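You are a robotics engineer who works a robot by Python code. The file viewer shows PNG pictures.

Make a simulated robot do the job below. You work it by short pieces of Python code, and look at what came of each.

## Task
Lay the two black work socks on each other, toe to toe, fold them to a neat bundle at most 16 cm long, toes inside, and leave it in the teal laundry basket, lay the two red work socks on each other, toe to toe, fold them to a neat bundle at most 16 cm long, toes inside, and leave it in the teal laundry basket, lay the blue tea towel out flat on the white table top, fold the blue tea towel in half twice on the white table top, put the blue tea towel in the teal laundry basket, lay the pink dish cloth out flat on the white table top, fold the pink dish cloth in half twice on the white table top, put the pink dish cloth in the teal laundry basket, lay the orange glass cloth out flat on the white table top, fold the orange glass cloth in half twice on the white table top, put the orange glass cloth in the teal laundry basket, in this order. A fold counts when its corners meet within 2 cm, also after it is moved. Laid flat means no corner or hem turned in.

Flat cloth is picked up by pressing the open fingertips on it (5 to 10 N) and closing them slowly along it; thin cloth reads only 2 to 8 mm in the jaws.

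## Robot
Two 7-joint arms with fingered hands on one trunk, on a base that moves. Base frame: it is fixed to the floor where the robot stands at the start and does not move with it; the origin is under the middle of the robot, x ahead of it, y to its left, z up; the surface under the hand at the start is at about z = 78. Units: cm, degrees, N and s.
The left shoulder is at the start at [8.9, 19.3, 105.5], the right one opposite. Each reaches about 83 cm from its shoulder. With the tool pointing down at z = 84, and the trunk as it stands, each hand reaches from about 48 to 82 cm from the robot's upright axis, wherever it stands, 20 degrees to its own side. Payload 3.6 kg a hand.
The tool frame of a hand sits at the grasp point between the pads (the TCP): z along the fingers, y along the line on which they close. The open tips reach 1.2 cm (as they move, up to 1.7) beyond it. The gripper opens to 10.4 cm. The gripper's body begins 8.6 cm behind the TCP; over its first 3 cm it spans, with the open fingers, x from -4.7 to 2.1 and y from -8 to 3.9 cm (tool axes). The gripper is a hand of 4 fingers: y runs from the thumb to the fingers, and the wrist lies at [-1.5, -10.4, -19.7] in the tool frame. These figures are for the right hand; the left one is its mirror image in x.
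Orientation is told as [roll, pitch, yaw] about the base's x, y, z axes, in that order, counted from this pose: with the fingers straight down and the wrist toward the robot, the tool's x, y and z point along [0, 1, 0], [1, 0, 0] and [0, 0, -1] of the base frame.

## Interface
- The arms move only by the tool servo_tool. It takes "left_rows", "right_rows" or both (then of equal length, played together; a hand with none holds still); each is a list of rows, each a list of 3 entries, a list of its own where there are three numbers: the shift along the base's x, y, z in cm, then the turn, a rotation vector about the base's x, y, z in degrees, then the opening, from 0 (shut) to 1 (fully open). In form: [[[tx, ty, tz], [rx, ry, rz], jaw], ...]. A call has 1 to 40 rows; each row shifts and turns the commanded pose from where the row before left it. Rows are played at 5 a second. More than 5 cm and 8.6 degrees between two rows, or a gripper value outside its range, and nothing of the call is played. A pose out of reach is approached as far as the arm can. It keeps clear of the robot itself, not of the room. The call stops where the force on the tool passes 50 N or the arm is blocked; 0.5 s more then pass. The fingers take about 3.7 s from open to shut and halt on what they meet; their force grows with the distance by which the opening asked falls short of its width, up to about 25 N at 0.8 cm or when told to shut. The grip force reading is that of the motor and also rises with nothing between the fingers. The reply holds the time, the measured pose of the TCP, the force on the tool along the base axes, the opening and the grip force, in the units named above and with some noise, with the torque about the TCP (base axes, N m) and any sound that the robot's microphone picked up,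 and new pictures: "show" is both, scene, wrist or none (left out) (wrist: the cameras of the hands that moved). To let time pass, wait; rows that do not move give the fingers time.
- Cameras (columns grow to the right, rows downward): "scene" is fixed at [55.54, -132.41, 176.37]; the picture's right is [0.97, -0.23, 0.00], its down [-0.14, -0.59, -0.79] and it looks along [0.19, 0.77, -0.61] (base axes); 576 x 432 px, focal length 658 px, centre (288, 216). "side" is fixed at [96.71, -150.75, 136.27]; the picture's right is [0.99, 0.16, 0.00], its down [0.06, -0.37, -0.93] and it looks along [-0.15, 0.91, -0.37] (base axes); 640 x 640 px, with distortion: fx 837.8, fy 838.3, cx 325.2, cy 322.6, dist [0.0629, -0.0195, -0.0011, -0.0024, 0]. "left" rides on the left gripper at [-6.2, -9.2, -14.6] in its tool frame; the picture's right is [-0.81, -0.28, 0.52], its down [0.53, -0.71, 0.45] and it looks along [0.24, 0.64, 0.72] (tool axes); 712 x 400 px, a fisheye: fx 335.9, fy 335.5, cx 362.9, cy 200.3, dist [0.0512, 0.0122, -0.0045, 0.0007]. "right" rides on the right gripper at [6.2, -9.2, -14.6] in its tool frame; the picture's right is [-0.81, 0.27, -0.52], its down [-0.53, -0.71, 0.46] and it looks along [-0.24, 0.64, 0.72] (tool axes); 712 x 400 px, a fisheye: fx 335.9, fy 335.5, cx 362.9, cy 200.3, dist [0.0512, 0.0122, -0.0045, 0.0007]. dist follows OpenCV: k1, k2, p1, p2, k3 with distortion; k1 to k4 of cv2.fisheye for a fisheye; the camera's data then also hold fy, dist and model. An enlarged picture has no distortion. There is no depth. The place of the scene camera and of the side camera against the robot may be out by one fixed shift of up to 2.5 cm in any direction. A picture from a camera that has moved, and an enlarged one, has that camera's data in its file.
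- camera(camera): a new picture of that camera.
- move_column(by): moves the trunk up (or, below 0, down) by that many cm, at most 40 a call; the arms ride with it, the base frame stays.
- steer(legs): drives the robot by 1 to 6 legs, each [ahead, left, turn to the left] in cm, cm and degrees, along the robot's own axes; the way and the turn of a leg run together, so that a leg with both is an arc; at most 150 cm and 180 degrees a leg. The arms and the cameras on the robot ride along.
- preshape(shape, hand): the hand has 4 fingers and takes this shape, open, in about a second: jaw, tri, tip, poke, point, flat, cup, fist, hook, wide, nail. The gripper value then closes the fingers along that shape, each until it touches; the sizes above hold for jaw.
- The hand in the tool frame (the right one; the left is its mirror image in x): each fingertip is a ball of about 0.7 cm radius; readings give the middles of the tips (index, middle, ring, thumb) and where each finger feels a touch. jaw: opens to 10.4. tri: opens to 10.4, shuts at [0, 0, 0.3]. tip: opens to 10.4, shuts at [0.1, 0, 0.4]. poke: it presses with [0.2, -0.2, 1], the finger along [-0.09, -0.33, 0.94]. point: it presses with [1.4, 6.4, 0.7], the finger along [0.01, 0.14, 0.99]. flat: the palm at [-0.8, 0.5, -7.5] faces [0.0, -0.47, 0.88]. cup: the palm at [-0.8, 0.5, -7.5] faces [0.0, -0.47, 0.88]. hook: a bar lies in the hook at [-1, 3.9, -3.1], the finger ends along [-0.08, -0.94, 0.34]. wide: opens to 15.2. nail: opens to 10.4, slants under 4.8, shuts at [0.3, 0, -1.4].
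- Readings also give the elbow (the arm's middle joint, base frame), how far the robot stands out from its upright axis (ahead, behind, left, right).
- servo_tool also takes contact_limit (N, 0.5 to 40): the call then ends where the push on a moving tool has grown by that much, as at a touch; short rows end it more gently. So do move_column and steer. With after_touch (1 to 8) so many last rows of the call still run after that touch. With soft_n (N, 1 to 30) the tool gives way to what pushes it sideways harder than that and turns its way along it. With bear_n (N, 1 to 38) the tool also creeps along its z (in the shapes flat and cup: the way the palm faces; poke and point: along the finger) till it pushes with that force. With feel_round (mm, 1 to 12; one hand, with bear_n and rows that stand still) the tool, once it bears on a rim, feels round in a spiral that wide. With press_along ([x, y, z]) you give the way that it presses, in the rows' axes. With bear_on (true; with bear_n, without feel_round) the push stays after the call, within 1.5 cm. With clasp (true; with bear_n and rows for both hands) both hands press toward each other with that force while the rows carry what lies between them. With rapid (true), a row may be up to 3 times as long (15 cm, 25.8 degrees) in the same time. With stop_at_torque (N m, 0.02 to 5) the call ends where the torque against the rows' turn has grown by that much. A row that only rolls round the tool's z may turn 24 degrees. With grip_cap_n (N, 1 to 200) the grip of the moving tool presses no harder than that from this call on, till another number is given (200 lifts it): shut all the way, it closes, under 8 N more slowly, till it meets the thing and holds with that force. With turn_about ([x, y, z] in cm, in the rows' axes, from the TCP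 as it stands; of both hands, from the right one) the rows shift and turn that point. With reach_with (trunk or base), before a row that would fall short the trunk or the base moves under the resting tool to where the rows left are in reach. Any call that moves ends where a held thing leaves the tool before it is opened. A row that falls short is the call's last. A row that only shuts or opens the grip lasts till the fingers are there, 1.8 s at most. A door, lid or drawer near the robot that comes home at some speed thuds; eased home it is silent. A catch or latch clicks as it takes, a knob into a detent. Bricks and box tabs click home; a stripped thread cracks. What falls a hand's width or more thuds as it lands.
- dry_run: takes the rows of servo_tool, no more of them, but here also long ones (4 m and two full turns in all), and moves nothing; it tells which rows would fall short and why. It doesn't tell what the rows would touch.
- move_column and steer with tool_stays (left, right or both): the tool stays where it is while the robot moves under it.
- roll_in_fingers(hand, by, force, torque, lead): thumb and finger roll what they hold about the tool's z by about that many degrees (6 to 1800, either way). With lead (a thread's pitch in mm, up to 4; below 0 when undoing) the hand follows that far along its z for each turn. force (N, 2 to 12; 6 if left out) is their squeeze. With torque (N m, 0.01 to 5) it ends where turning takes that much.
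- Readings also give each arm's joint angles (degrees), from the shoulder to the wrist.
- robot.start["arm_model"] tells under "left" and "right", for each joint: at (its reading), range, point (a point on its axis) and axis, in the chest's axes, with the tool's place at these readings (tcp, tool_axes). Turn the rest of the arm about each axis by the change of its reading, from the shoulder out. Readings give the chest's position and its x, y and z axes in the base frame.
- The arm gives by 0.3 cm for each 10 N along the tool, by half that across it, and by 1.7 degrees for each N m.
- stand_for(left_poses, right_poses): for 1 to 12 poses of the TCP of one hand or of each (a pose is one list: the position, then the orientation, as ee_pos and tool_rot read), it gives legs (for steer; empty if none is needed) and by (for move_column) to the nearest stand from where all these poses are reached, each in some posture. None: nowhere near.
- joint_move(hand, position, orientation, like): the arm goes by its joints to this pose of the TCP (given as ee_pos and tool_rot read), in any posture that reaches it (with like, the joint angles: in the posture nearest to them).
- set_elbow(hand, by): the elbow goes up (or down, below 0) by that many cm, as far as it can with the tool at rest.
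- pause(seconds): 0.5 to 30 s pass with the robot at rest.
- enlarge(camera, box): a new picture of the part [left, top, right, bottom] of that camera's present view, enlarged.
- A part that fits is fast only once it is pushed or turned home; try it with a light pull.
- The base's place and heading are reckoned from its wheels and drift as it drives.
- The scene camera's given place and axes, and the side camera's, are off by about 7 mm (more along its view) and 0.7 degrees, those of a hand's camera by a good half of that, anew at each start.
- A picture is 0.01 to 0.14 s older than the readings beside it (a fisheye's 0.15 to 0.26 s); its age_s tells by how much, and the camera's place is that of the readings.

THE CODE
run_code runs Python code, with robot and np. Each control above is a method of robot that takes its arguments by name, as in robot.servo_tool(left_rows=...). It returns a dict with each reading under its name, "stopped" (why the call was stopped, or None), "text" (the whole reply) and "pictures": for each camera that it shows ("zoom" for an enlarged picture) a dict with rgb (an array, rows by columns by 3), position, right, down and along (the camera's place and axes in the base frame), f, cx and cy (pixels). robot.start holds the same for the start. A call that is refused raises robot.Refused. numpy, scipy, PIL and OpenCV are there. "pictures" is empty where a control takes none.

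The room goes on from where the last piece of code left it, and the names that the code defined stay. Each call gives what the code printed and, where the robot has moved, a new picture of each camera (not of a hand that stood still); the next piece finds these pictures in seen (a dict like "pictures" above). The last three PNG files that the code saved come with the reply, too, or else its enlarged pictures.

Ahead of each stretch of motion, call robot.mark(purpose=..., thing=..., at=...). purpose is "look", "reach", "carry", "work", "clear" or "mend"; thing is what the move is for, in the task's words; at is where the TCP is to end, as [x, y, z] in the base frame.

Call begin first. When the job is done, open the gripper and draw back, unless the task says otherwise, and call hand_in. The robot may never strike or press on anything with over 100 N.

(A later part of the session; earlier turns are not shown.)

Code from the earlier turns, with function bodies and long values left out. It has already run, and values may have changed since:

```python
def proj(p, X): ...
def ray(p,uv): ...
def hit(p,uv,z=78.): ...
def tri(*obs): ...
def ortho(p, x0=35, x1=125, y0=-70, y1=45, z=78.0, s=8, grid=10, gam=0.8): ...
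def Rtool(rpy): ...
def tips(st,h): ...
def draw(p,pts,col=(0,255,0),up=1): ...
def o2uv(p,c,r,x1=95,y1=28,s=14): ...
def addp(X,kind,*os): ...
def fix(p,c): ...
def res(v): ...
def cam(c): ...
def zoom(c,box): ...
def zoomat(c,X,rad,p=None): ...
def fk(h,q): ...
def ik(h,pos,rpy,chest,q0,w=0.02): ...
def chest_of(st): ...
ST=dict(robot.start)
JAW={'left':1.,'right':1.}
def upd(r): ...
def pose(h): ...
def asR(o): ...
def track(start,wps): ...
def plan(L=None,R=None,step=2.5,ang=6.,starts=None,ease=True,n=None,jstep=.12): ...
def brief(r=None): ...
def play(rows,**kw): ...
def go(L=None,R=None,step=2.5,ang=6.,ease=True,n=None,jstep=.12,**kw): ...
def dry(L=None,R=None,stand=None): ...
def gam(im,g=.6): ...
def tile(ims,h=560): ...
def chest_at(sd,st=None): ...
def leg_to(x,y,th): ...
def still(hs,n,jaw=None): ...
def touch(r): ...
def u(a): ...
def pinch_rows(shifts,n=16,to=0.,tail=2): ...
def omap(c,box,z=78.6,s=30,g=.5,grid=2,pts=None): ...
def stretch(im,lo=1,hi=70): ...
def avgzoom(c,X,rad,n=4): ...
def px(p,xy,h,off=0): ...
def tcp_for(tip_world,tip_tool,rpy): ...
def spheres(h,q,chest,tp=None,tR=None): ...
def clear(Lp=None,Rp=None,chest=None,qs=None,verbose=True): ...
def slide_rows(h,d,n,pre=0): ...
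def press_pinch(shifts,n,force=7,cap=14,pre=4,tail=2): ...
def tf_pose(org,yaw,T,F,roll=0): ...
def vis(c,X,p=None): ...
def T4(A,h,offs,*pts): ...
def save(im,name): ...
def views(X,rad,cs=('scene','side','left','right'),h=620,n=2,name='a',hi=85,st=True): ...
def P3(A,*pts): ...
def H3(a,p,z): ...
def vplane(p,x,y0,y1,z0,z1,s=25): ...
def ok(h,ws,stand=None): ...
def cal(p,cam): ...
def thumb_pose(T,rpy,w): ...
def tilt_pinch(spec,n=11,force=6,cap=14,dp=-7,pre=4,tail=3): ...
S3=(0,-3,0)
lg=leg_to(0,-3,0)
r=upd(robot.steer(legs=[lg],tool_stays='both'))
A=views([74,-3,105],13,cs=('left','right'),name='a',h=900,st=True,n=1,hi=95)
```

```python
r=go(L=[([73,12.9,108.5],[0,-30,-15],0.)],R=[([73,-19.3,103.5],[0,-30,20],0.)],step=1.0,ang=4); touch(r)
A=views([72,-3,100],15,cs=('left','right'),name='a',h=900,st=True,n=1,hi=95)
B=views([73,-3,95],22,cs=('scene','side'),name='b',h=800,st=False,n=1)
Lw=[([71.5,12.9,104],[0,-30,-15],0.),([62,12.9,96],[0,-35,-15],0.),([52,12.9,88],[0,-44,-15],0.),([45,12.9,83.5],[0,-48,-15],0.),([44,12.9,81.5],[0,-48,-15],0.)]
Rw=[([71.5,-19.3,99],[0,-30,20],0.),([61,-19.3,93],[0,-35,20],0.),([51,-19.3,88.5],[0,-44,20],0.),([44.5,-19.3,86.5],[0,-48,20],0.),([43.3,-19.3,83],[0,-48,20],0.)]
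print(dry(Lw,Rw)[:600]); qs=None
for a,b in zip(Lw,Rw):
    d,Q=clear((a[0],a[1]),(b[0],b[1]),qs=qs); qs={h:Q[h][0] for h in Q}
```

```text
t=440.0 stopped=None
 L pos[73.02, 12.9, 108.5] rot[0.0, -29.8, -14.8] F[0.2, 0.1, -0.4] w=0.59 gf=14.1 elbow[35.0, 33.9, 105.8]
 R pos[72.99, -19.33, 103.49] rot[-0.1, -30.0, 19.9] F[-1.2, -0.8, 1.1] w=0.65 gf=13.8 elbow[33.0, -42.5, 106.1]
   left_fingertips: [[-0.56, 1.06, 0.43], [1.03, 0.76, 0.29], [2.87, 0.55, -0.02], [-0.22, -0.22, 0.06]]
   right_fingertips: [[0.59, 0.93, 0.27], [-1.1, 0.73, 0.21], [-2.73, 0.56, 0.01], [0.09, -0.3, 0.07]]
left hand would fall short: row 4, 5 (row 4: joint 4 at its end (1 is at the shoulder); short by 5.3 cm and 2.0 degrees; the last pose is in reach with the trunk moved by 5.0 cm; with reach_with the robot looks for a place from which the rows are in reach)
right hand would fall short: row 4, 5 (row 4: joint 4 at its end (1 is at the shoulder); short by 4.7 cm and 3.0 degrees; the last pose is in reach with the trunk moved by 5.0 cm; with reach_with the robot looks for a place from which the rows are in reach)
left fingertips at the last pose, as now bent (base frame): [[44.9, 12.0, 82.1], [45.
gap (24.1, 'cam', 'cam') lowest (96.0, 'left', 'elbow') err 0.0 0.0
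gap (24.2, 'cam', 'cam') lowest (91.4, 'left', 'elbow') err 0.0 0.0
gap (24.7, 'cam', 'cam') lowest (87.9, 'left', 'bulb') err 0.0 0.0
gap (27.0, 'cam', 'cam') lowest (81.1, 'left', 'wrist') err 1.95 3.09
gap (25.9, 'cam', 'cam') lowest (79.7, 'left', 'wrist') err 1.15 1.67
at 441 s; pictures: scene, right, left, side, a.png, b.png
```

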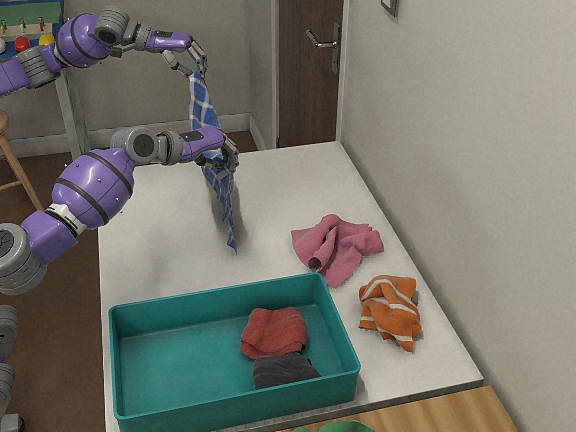

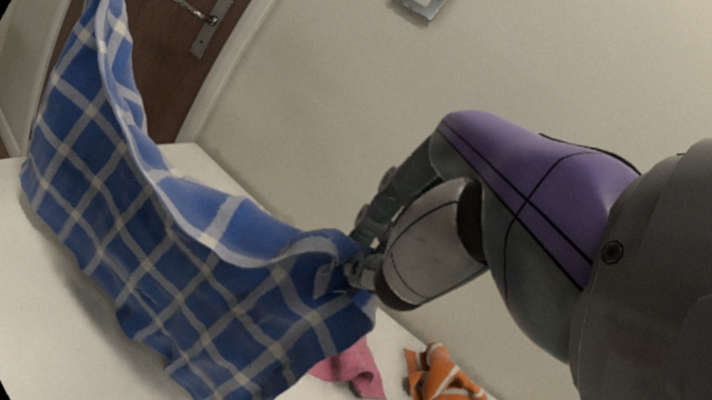

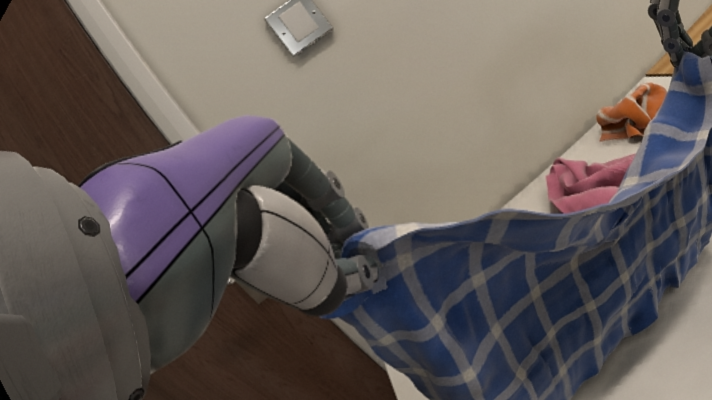

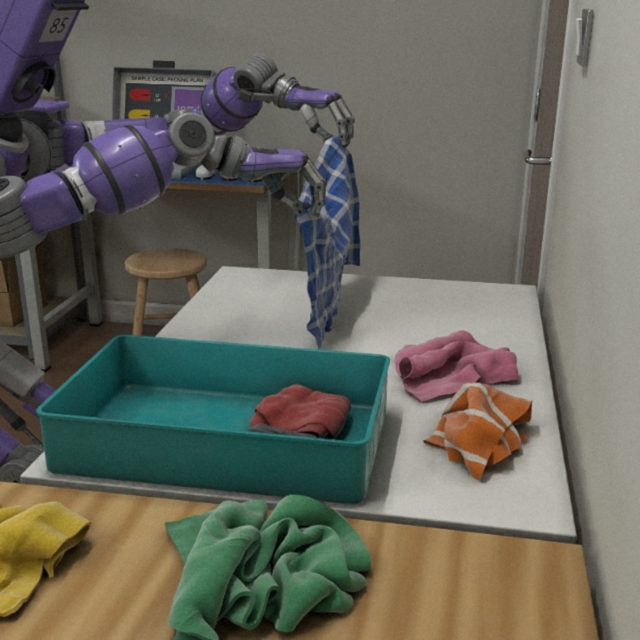

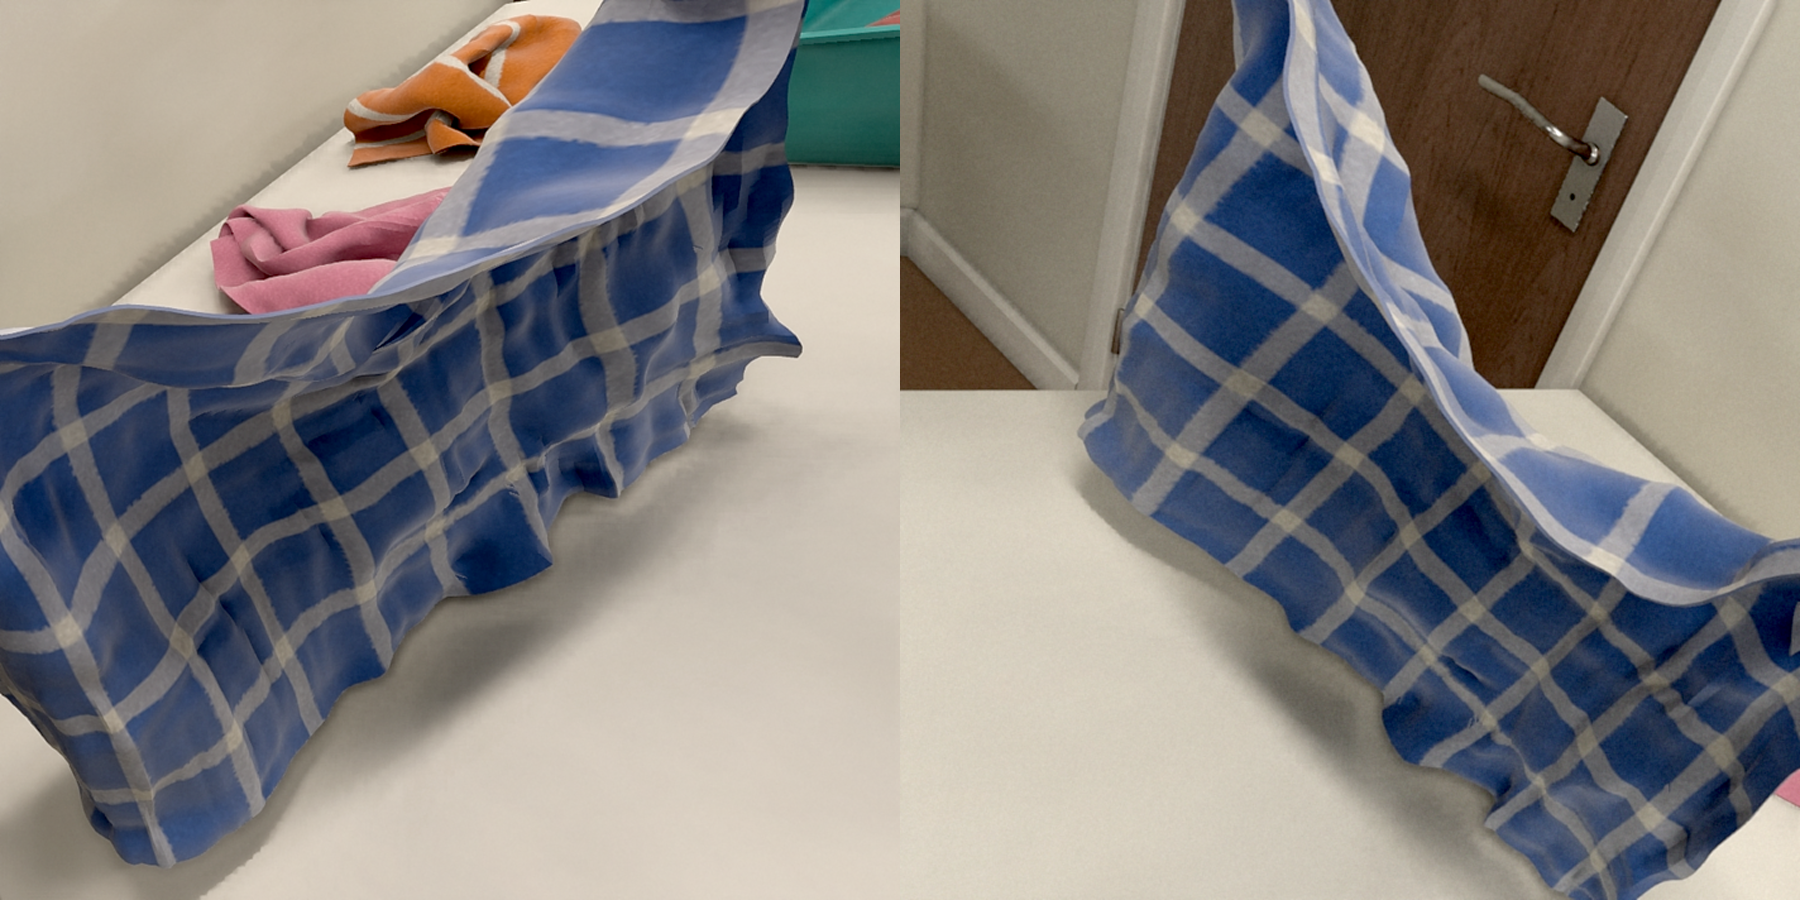

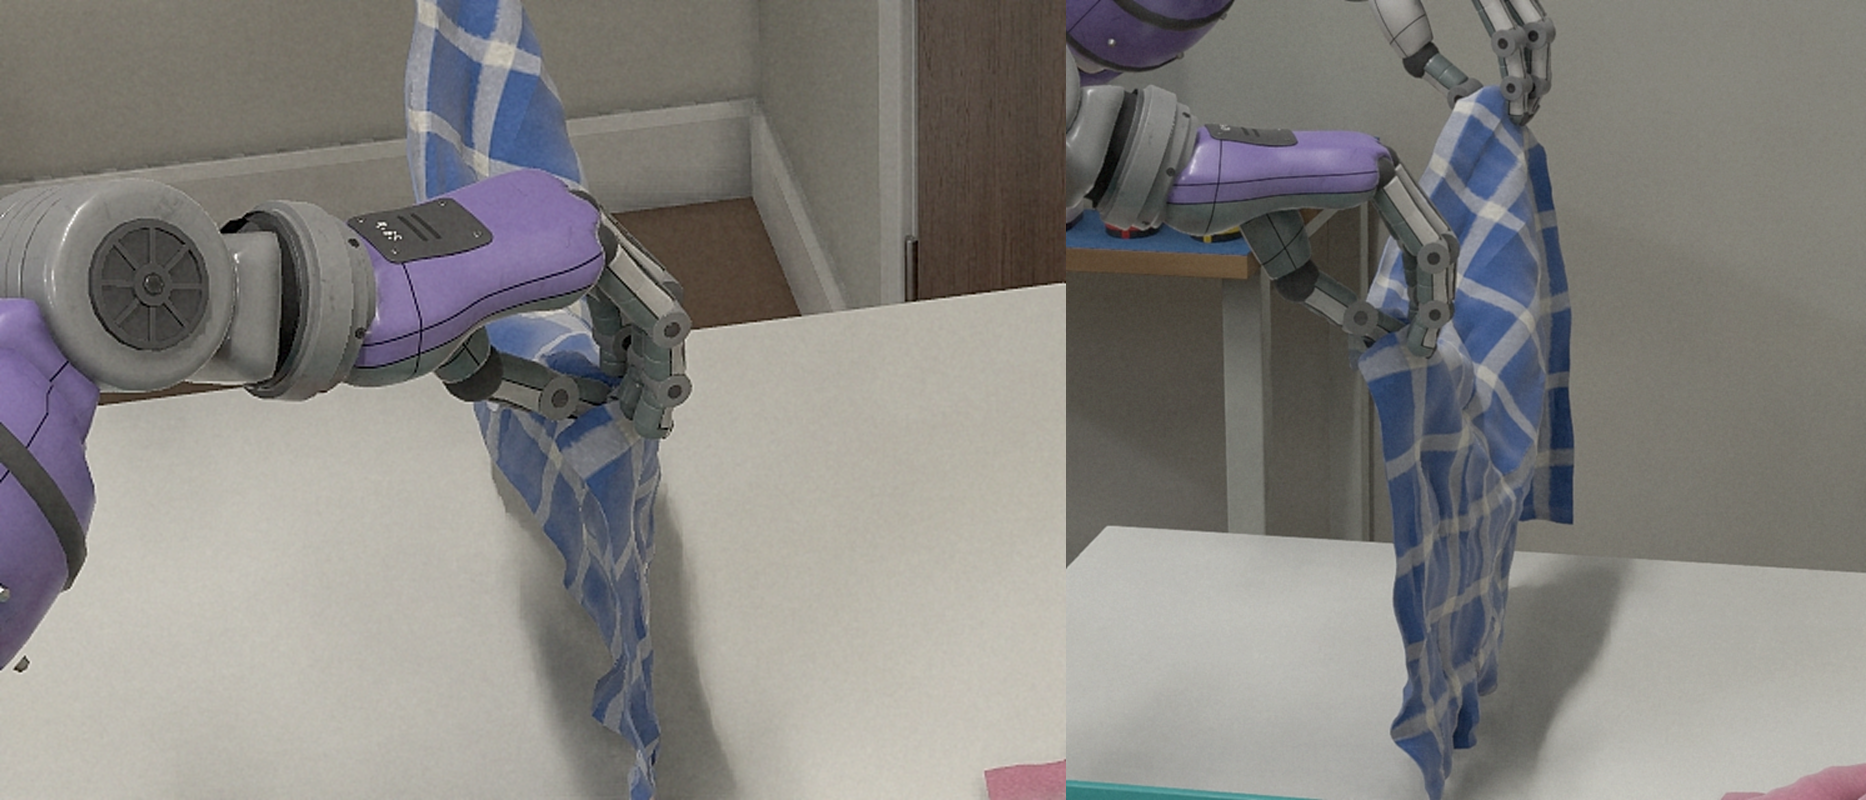

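```python
for z in (86,82,78.5):
  for yaw in (0,20,40):
    s=''
    for p in (-60,-50,-40,-25,-10,0,10):
        xm=None
        for x in (38,40,42,44,46,48,50):
            o,t=ok('right',[([60,-20,90],[0,-20,20]),([x,-20,z],[0,p,yaw])])
            if o: xm=x; break
        s+=' p%d:%s'%(p,xm)
    print(z,yaw,s)
```

```text
86 0  p-60:48 p-50:50 p-40:None p-25:50 p-10:48 p0:44 p10:40
86 20  p-60:44 p-50:48 p-40:50 p-25:48 p-10:46 p0:42 p10:40
86 40  p-60:38 p-50:40 p-40:42 p-25:44 p-10:42 p0:40 p10:38
82 0  p-60:44 p-50:46 p-40:50 p-25:50 p-10:46 p0:44 p10:40
82 20  p-60:40 p-50:44 p-40:46 p-25:48 p-10:46 p0:42 p10:40
82 40  p-60:38 p-50:38 p-40:38 p-25:42 p-10:42 p0:40 p10:38
78.5 0  p-60:42 p-50:44 p-40:46 p-25:48 p-10:46 p0:44 p10:40
78.5 20  p-60:38 p-50:40 p-40:42 p-25:46 p-10:44 p0:42 p10:38
78.5 40  p-60:38 p-50:38 p-40:38 p-25:40 p-10:40 p0:40 p10:38
at 441 s; pictures: scene, side
```

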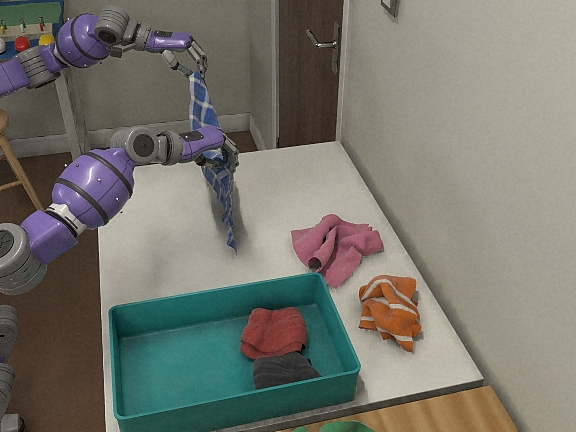

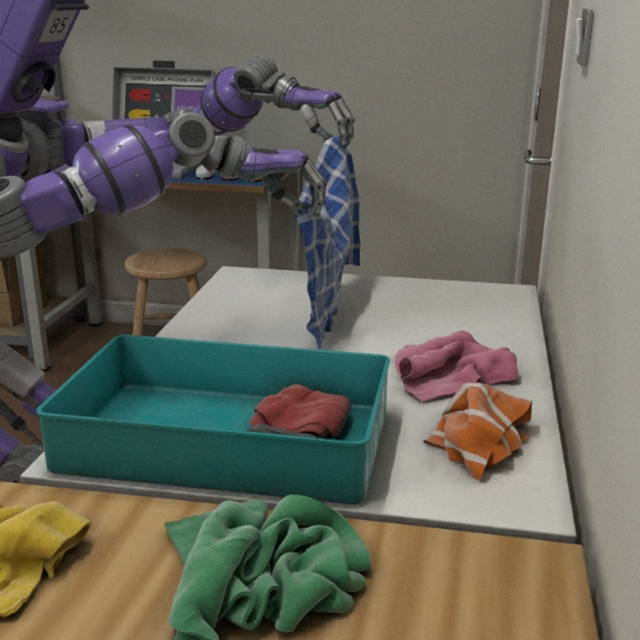

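```python
yL,yR=13.3,-19.7
Lw=[([71.5,yL,104],[0,-30,-15],0.),([62,yL,95.5],[0,-27,-22],0.),([52,yL,87.5],[0,-23,-32],0.),([45.5,yL,83.5],[0,-20,-38],0.),([44,yL,81.5],[0,-20,-40],0.)]
Rw=[([71.5,yR,99],[0,-30,20],0.),([61,yR,92.5],[0,-27,27],0.),([51,yR,88],[0,-23,35],0.),([44.8,yR,86],[0,-20,41],0.),([43.3,yR,82.5],[0,-20,42],0.)]
t=dry(Lw,Rw); print(t[:400]); qs=None
for a,b in zip(Lw,Rw):
    d,Q=clear((a[0],a[1]),(b[0],b[1]),qs=qs); qs={h:Q[h][0] for h in Q}
if t.startswith('every'):
    r=go(L=Lw,R=Rw,step=1.5,ang=4); touch(r)
    A=views([56,-3,79],26,cs=('scene','side'),name='a',h=800,st=False,n=1)
    m=omap('scene',(38,80,-30,22),z=78.3,s=20,g=.8); save(m,'b')
```

```text
every row is in reach
left fingertips at the last pose, as now bent (base frame): [[44.5, 12.0, 81.5], [45.3, 13.5, 81.5], [46.2, 15.1, 81.7], [43.7, 13.3, 81.4]]
right fingertips at the last pose, as now bent (base frame): [[43.7, -18.5, 82.6], [44.6, -20.0, 82.6], [45.5, -21.4, 82.7], [43.0, -19.8, 82.4]]
gap (24.2, 'cam', 'cam') lowest (96.0, 'left', 'elbow') err 0.0 0.0
gap (27.3, 'fingers', 'fingers') lowest (93.5, 'left', 'elbow') err 0.0 0.0
gap (25.5, 'fingers', 'fingers') lowest (91.2, 'left', 'knuckle') err 0.0 0.0
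gap (24.6, 'fingers', 'fingers') lowest (87.4, 'left', 'knuckle') err 0.0 0.0
gap (24.5, 'fingers', 'fingers') lowest (85.5, 'left', 'knuckle') err 0.0 0.0
t=447.0 stopped=None
 L pos[43.98, 13.23, 81.51] rot[0.0, -20.0, -39.9] F[0.2, 0.0, -0.1] w=0.59 gf=13.4 elbow[14.2, 46.8, 102.4]
 R pos[43.25, -19.71, 82.51] rot[0.0, -19.9, 42.1] F[-0.5, -0.6, 0.4] w=0.65 gf=14.2 elbow[13.5, -53.4, 103.5]
   left_fingertips: [[-0.56, 1.06, 0.43], [1.03, 0.76, 0.29], [2.87, 0.55, -0.02], [-0.22, -0.22, 0.06]]
   right_fingertips: [[0.59, 0.93, 0.27], [-1.1, 0.56, 0.15], [-2.73, 0.56, 0.01], [0.09, -0.3, 0.07]]
at 447 s; pictures: scene, right, left, side, a.png, b.png
```

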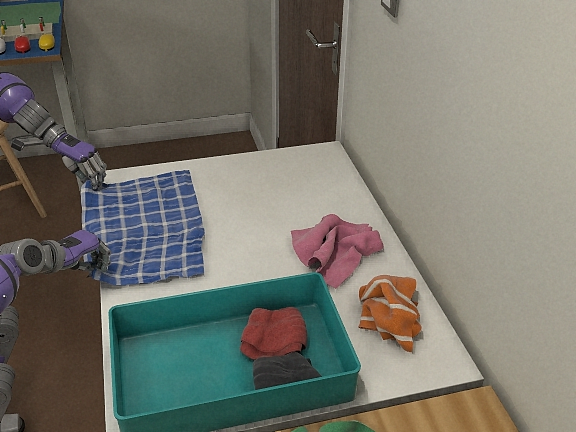

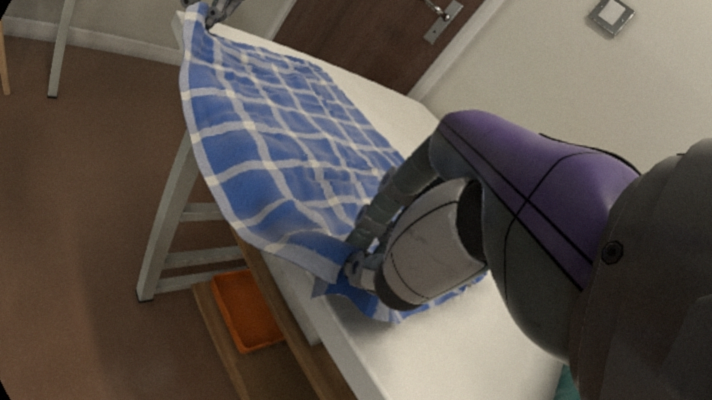

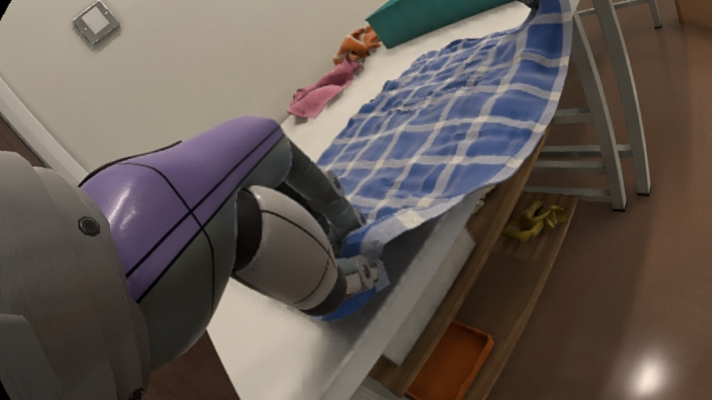

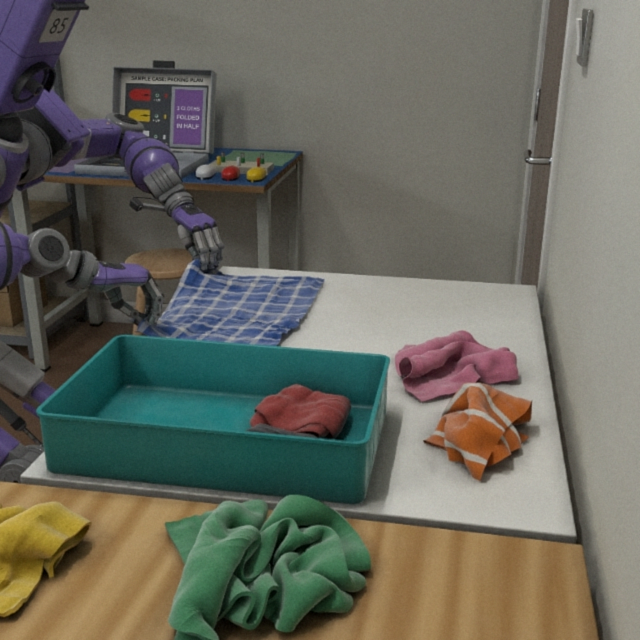

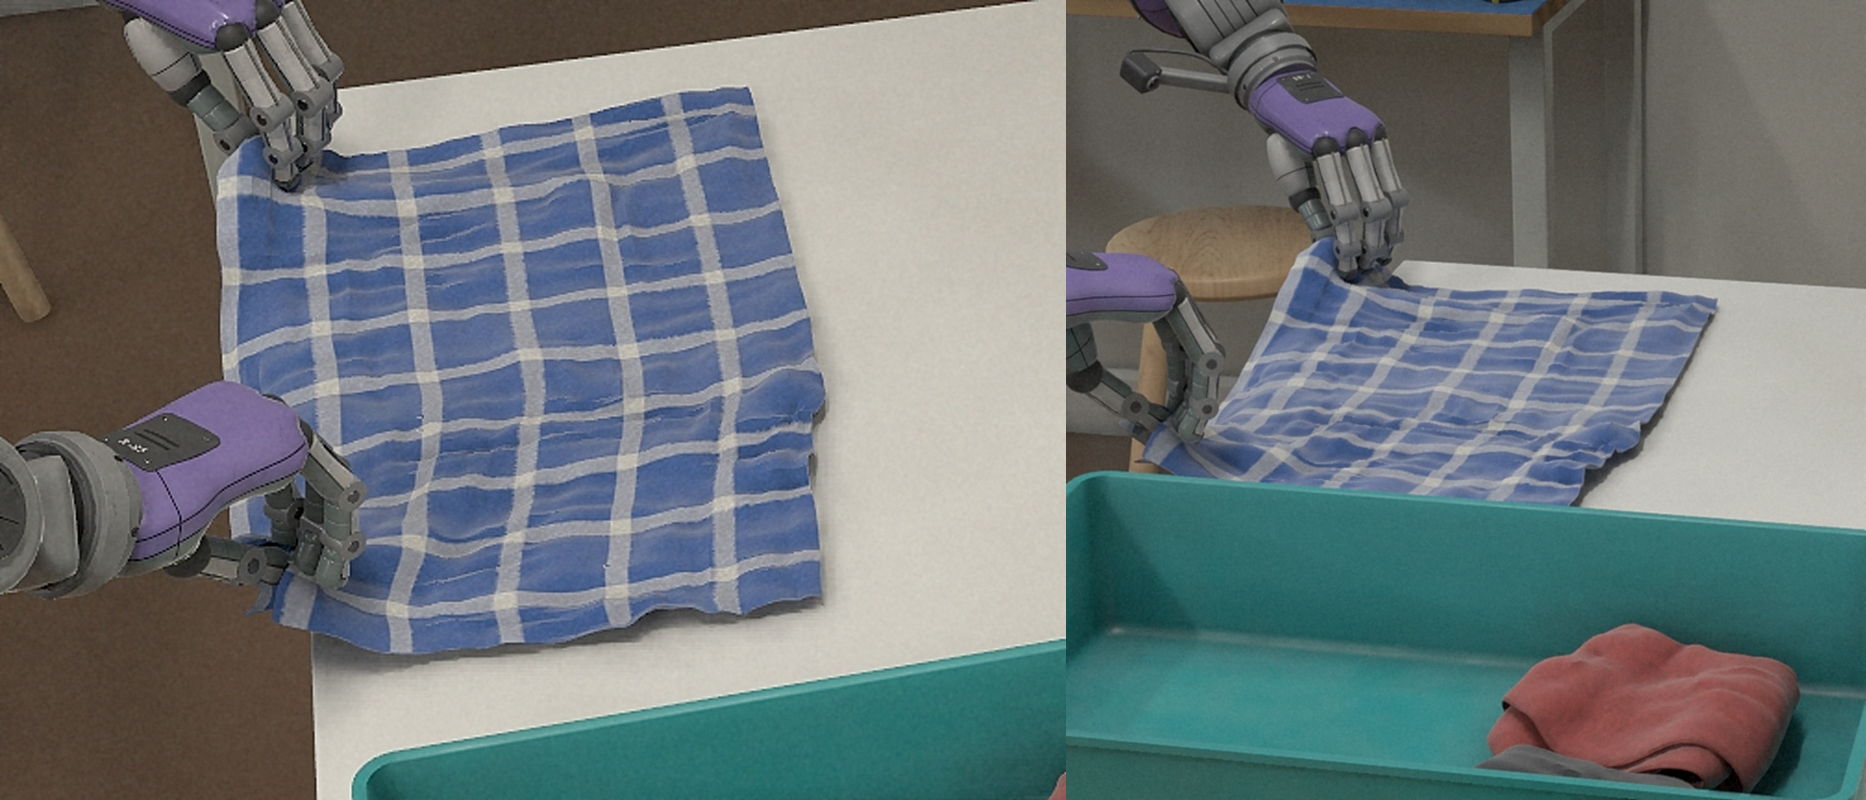

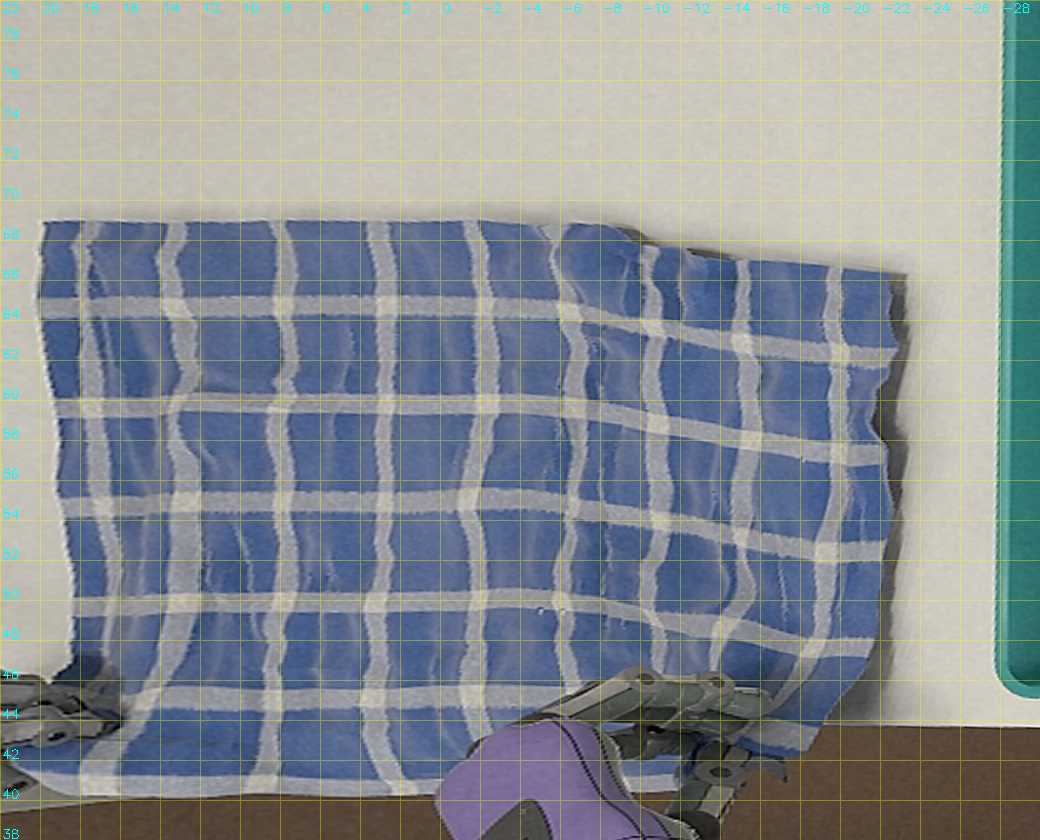

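```python
r=go(R=[([43.0,-20.2,82.3],[0,-18,42],.3),([44,-20.3,86],[0,-14,38],.3),([54,-19.8,86],[0,-6,26],.2),([63,-19,82],[0,-2,20],.15)],step=1.6,ang=5,jstep=.1)
A=views([45,-20,78],9,cs=('scene','side','left'),name='a',h=600,st=False,n=1)
m=omap('scene',(38,80,-30,22),z=78.3,s=20,g=.8); save(m,'b')
```

```text
t=451.5 stopped=None
 L pos[44.0, 13.23, 81.53] rot[0.1, -20.0, -40.0] F[0.2, 0.2, 0.1] w=0.59 gf=13.9 elbow[14.2, 46.8, 102.4]
 R pos[63.06, -18.97, 81.97] rot[0.2, -2.2, 20.3] F[-0.1, -0.1, 0.4] w=1.73 gf=0.0 elbow[31.5, -43.6, 100.5]
at 451 s; pictures: scene, right, side, a.png, b.png
```

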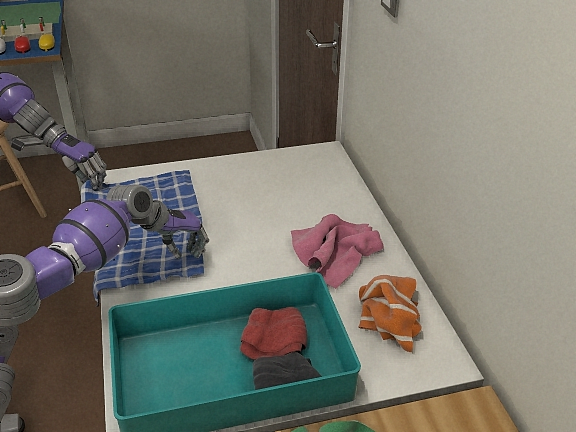

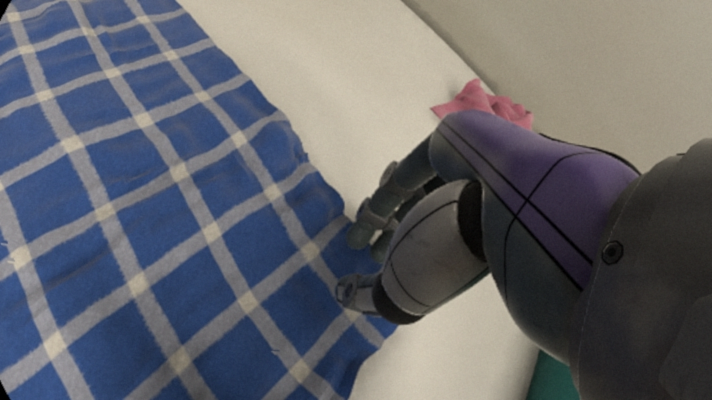

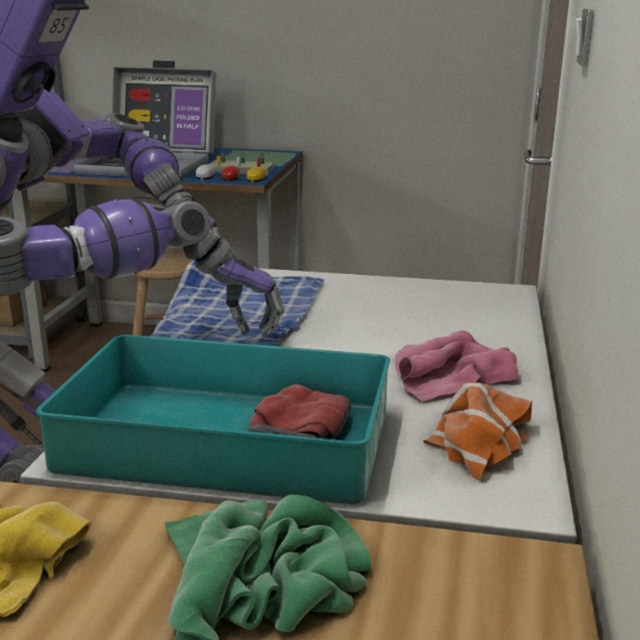

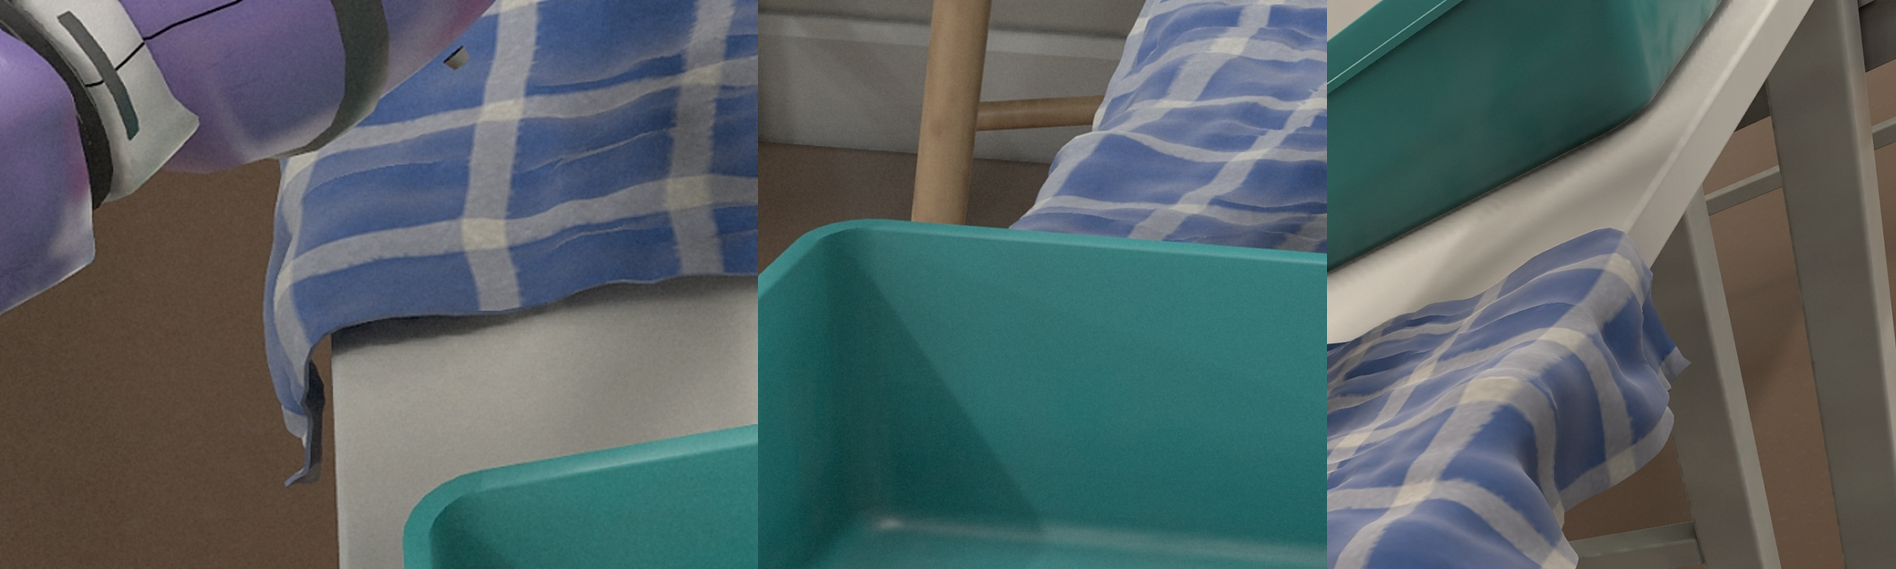

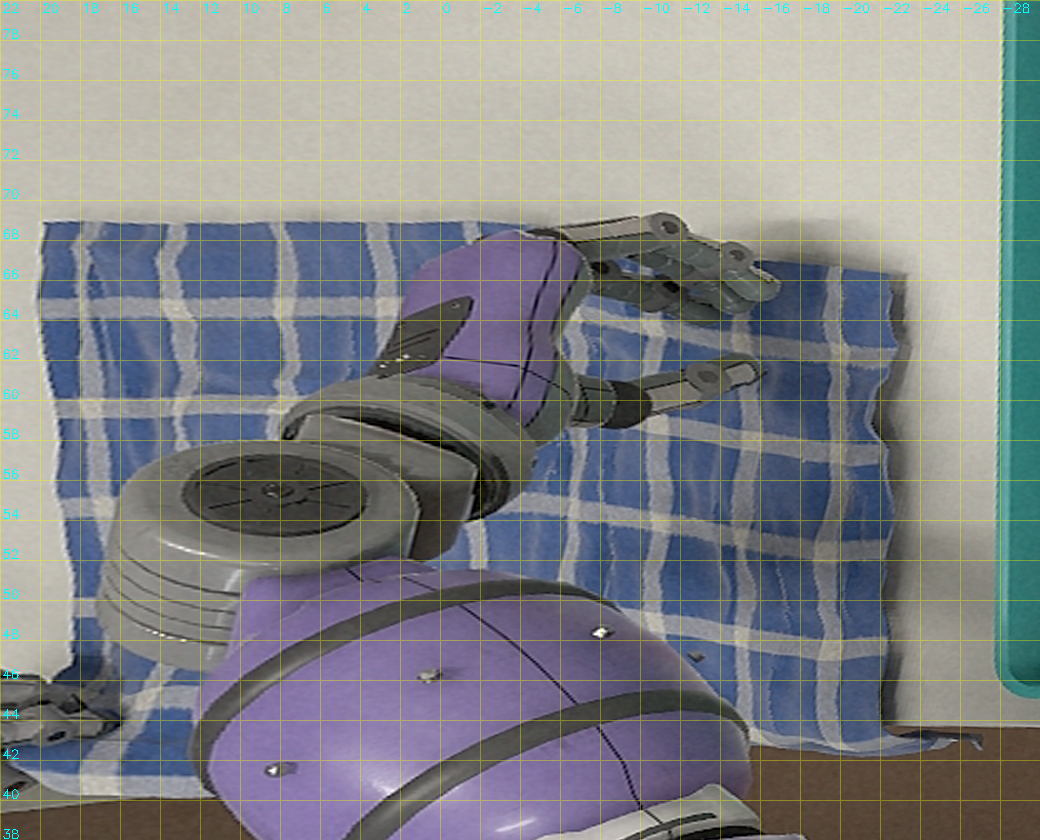

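```python
r=go(R=[([63,-19,79.3],[0,-2,20],.15)],step=.7,contact_limit=3); print(tips(ST,'right'))
r=go(L=[([43.7,13.7,81.3],[0,-18,-40],.3),([44.8,14,85.5],[0,-14,-36],.3),([55,15.3,85.5],[0,-6,-25],.2),([65.5,16.3,82],[0,-2,-20],.15)],step=1.6,ang=5,jstep=.1)
r=go(L=[([65.5,16.3,79.3],[0,-2,-20],.15)],step=.7,contact_limit=3); print(tips(ST,'left'))
A=views([44,16,78],9,cs=('scene','side','right'),name='a',h=600,st=False,n=1)
print(dry([([71,17,79.3],[0,-2,-20])],[([71.3,-20.2,79.3],[0,-2,20])])[:200])
```

```text
t=453.6 stopped=stopped in row 6 (right hand): the force on the tool changed by as much as was asked; the commanded pose now lies on the row's line, as far along as the tool got
 L pos[44.0, 13.23, 81.53] rot[0.0, -20.0, -40.0] F[0.1, 0.1, -0.2] w=0.59 gf=14.0 elbow[14.2, 46.8, 102.4]
 R pos[63.04, -19.03, 79.41] rot[-0.2, -1.9, 19.8] F[0.0, -0.2, 0.9] w=1.71 gf=0.0 elbow[31.4, -43.4, 99.3]
[[ 64.26323393 -17.95373011  78.96791191]
 [ 64.81663951 -19.49730626  79.03360007]
 [ 65.33511679 -21.00957158  79.46861147]
 [ 61.5437956  -19.59118467  79.01687893]]
t=458.2 stopped=None
 L pos[65.49, 16.32, 81.98] rot[0.0, -1.9, -20.1] F[-0.3, 0.2, 0.0] w=1.82 gf=0.0 elbow[31.2, 36.6, 96.8]
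 R pos[63.04, -19.03, 79.41] rot[-0.2, -1.9, 19.8] F[0.1, -0.2, 0.6] w=1.73 gf=0.0 elbow[31.4, -43.4, 99.3]
t=459.9 stopped=None
 L pos[65.46, 16.3, 79.33] rot[0.1, -2.0, -20.1] F[-0.2, 0.1, 0.8] w=1.82 gf=0.1 elbow[30.9, 36.5, 96.0]
 R pos[63.04, -19.04, 79.41] rot[-0.2, -1.9, 19.8] F[0.2, -0.3, 0.5] w=1.73 gf=0.1 elbow[31.4, -43.4, 99.3]
[[66.65620111 15.22408343 78.98084897]
 [67.39953953 16.67706828 79.02063626]
 [67.76006878 18.34397495 79.4256558 ]
 [63.98035339 16.78884437 78.94532211]]
every row is in reach
left fingertips at the last pose, as now bent (base frame): [[72.3, 15.9, 78.9], [72.9, 17.5, 78.9], [73.4, 19.0, 79.3], [69.5, 17.5, 78.9]]
right fingertips at the last pose, as
at 460 s; pictures: scene, right, left, side, a.png
```

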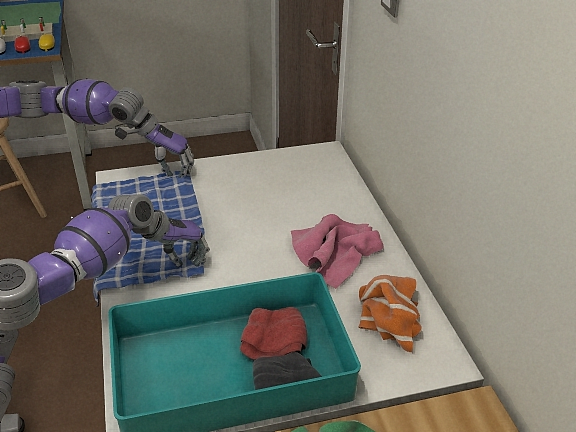

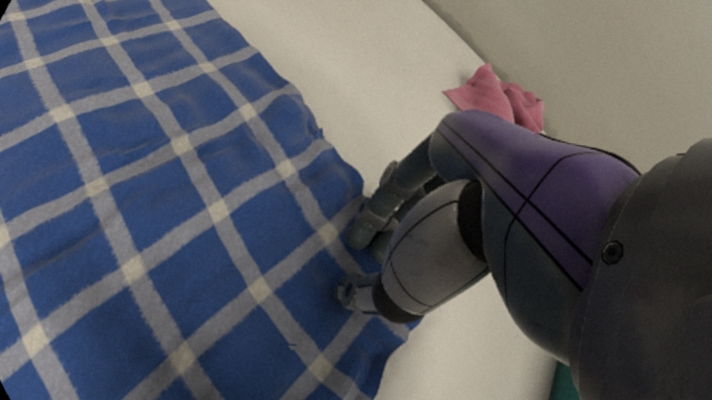

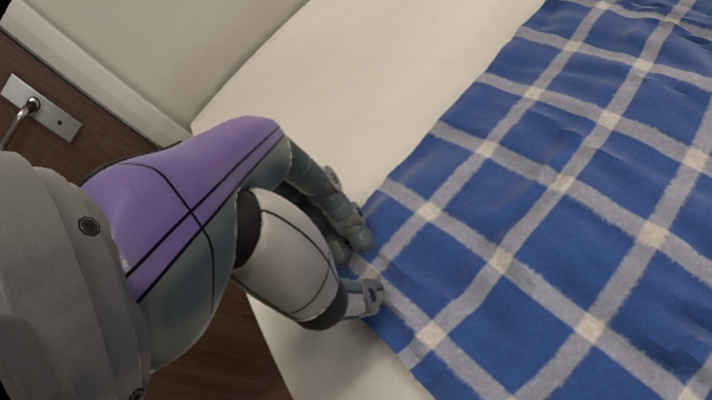

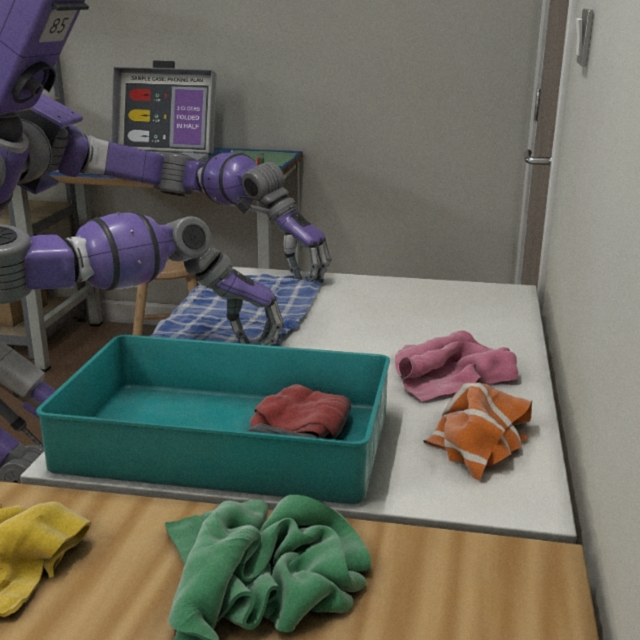

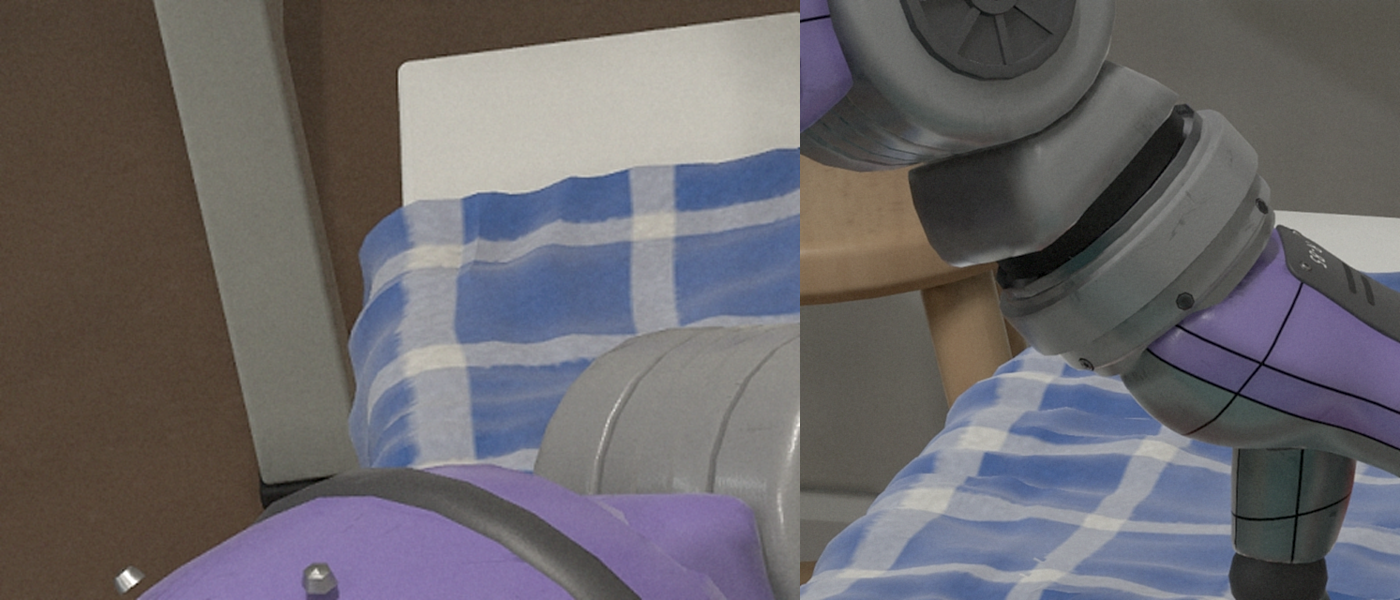

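```python
def drag(spec,n,force=3,pre=2):
    """spec {hand:(dx,dy[,dyaw])}"""
    rows={}
    for h,d in spec.items():
        rot=[0,0,round(d[2]/n,3)] if len(d)>2 else [0,0,0]
        rows[h+'_rows']=[[[0,0,0],[0,0,0],JAW[h]]]*pre+[[[round(d[0]/n,3),round(d[1]/n,3),0],rot,JAW[h]]]*n
    r=play(rows,bear_n=force); brief(); return r
r=drag({'left':(6,.5),'right':(8.6,-1.3)},n=11)
robot.mark(purpose='clear',thing='blue tea towel',at=[55,-3,90])
r=go(L=[([71.4,16.8,83],None,.15),([58,19,90],[0,-18,-30],.3)],R=[([71.5,-20.3,83],None,.15),([58,-24,91],[0,-18,30],.3)],step=2.)
m=omap('scene',(38,80,-30,26),z=78.3,s=16,g=.8); m2=omap('left',(38,80,-30,26),z=78.3,s=16,g=.8); m3=omap('right',(38,80,-30,26),z=78.3,s=16,g=.8); save(m,'b'); save(tile([m2,m3],672),'c')
A=views([60,-2,79],26,cs=('scene','side'),name='a',h=800,st=False,n=1)
```

```text
t=463.1 stopped=None
 L pos[71.5, 16.72, 79.29] rot[0.1, -1.9, -20.1] F[-0.7, 0.0, 2.5] w=1.84 gf=0.0 elbow[34.6, 32.1, 96.5]
 R pos[71.52, -20.36, 79.4] rot[-0.2, -1.9, 19.8] F[-0.7, -0.3, 2.2] w=1.73 gf=0.2 elbow[35.5, -37.9, 99.2]
t=466.0 stopped=None
 L pos[58.04, 19.03, 89.94] rot[0.1, -18.4, -29.9] F[-0.2, 0.3, -0.3] w=3.13 gf=0.0 elbow[21.3, 44.4, 99.7]
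 R pos[58.1, -23.99, 90.9] rot[0.1, -17.9, 30.0] F[-0.3, -0.8, 0.7] w=2.93 gf=0.0 elbow[22.2, -50.7, 102.3]
at 466 s; pictures: scene, right, left, side, b.png, c.png, a.png
```

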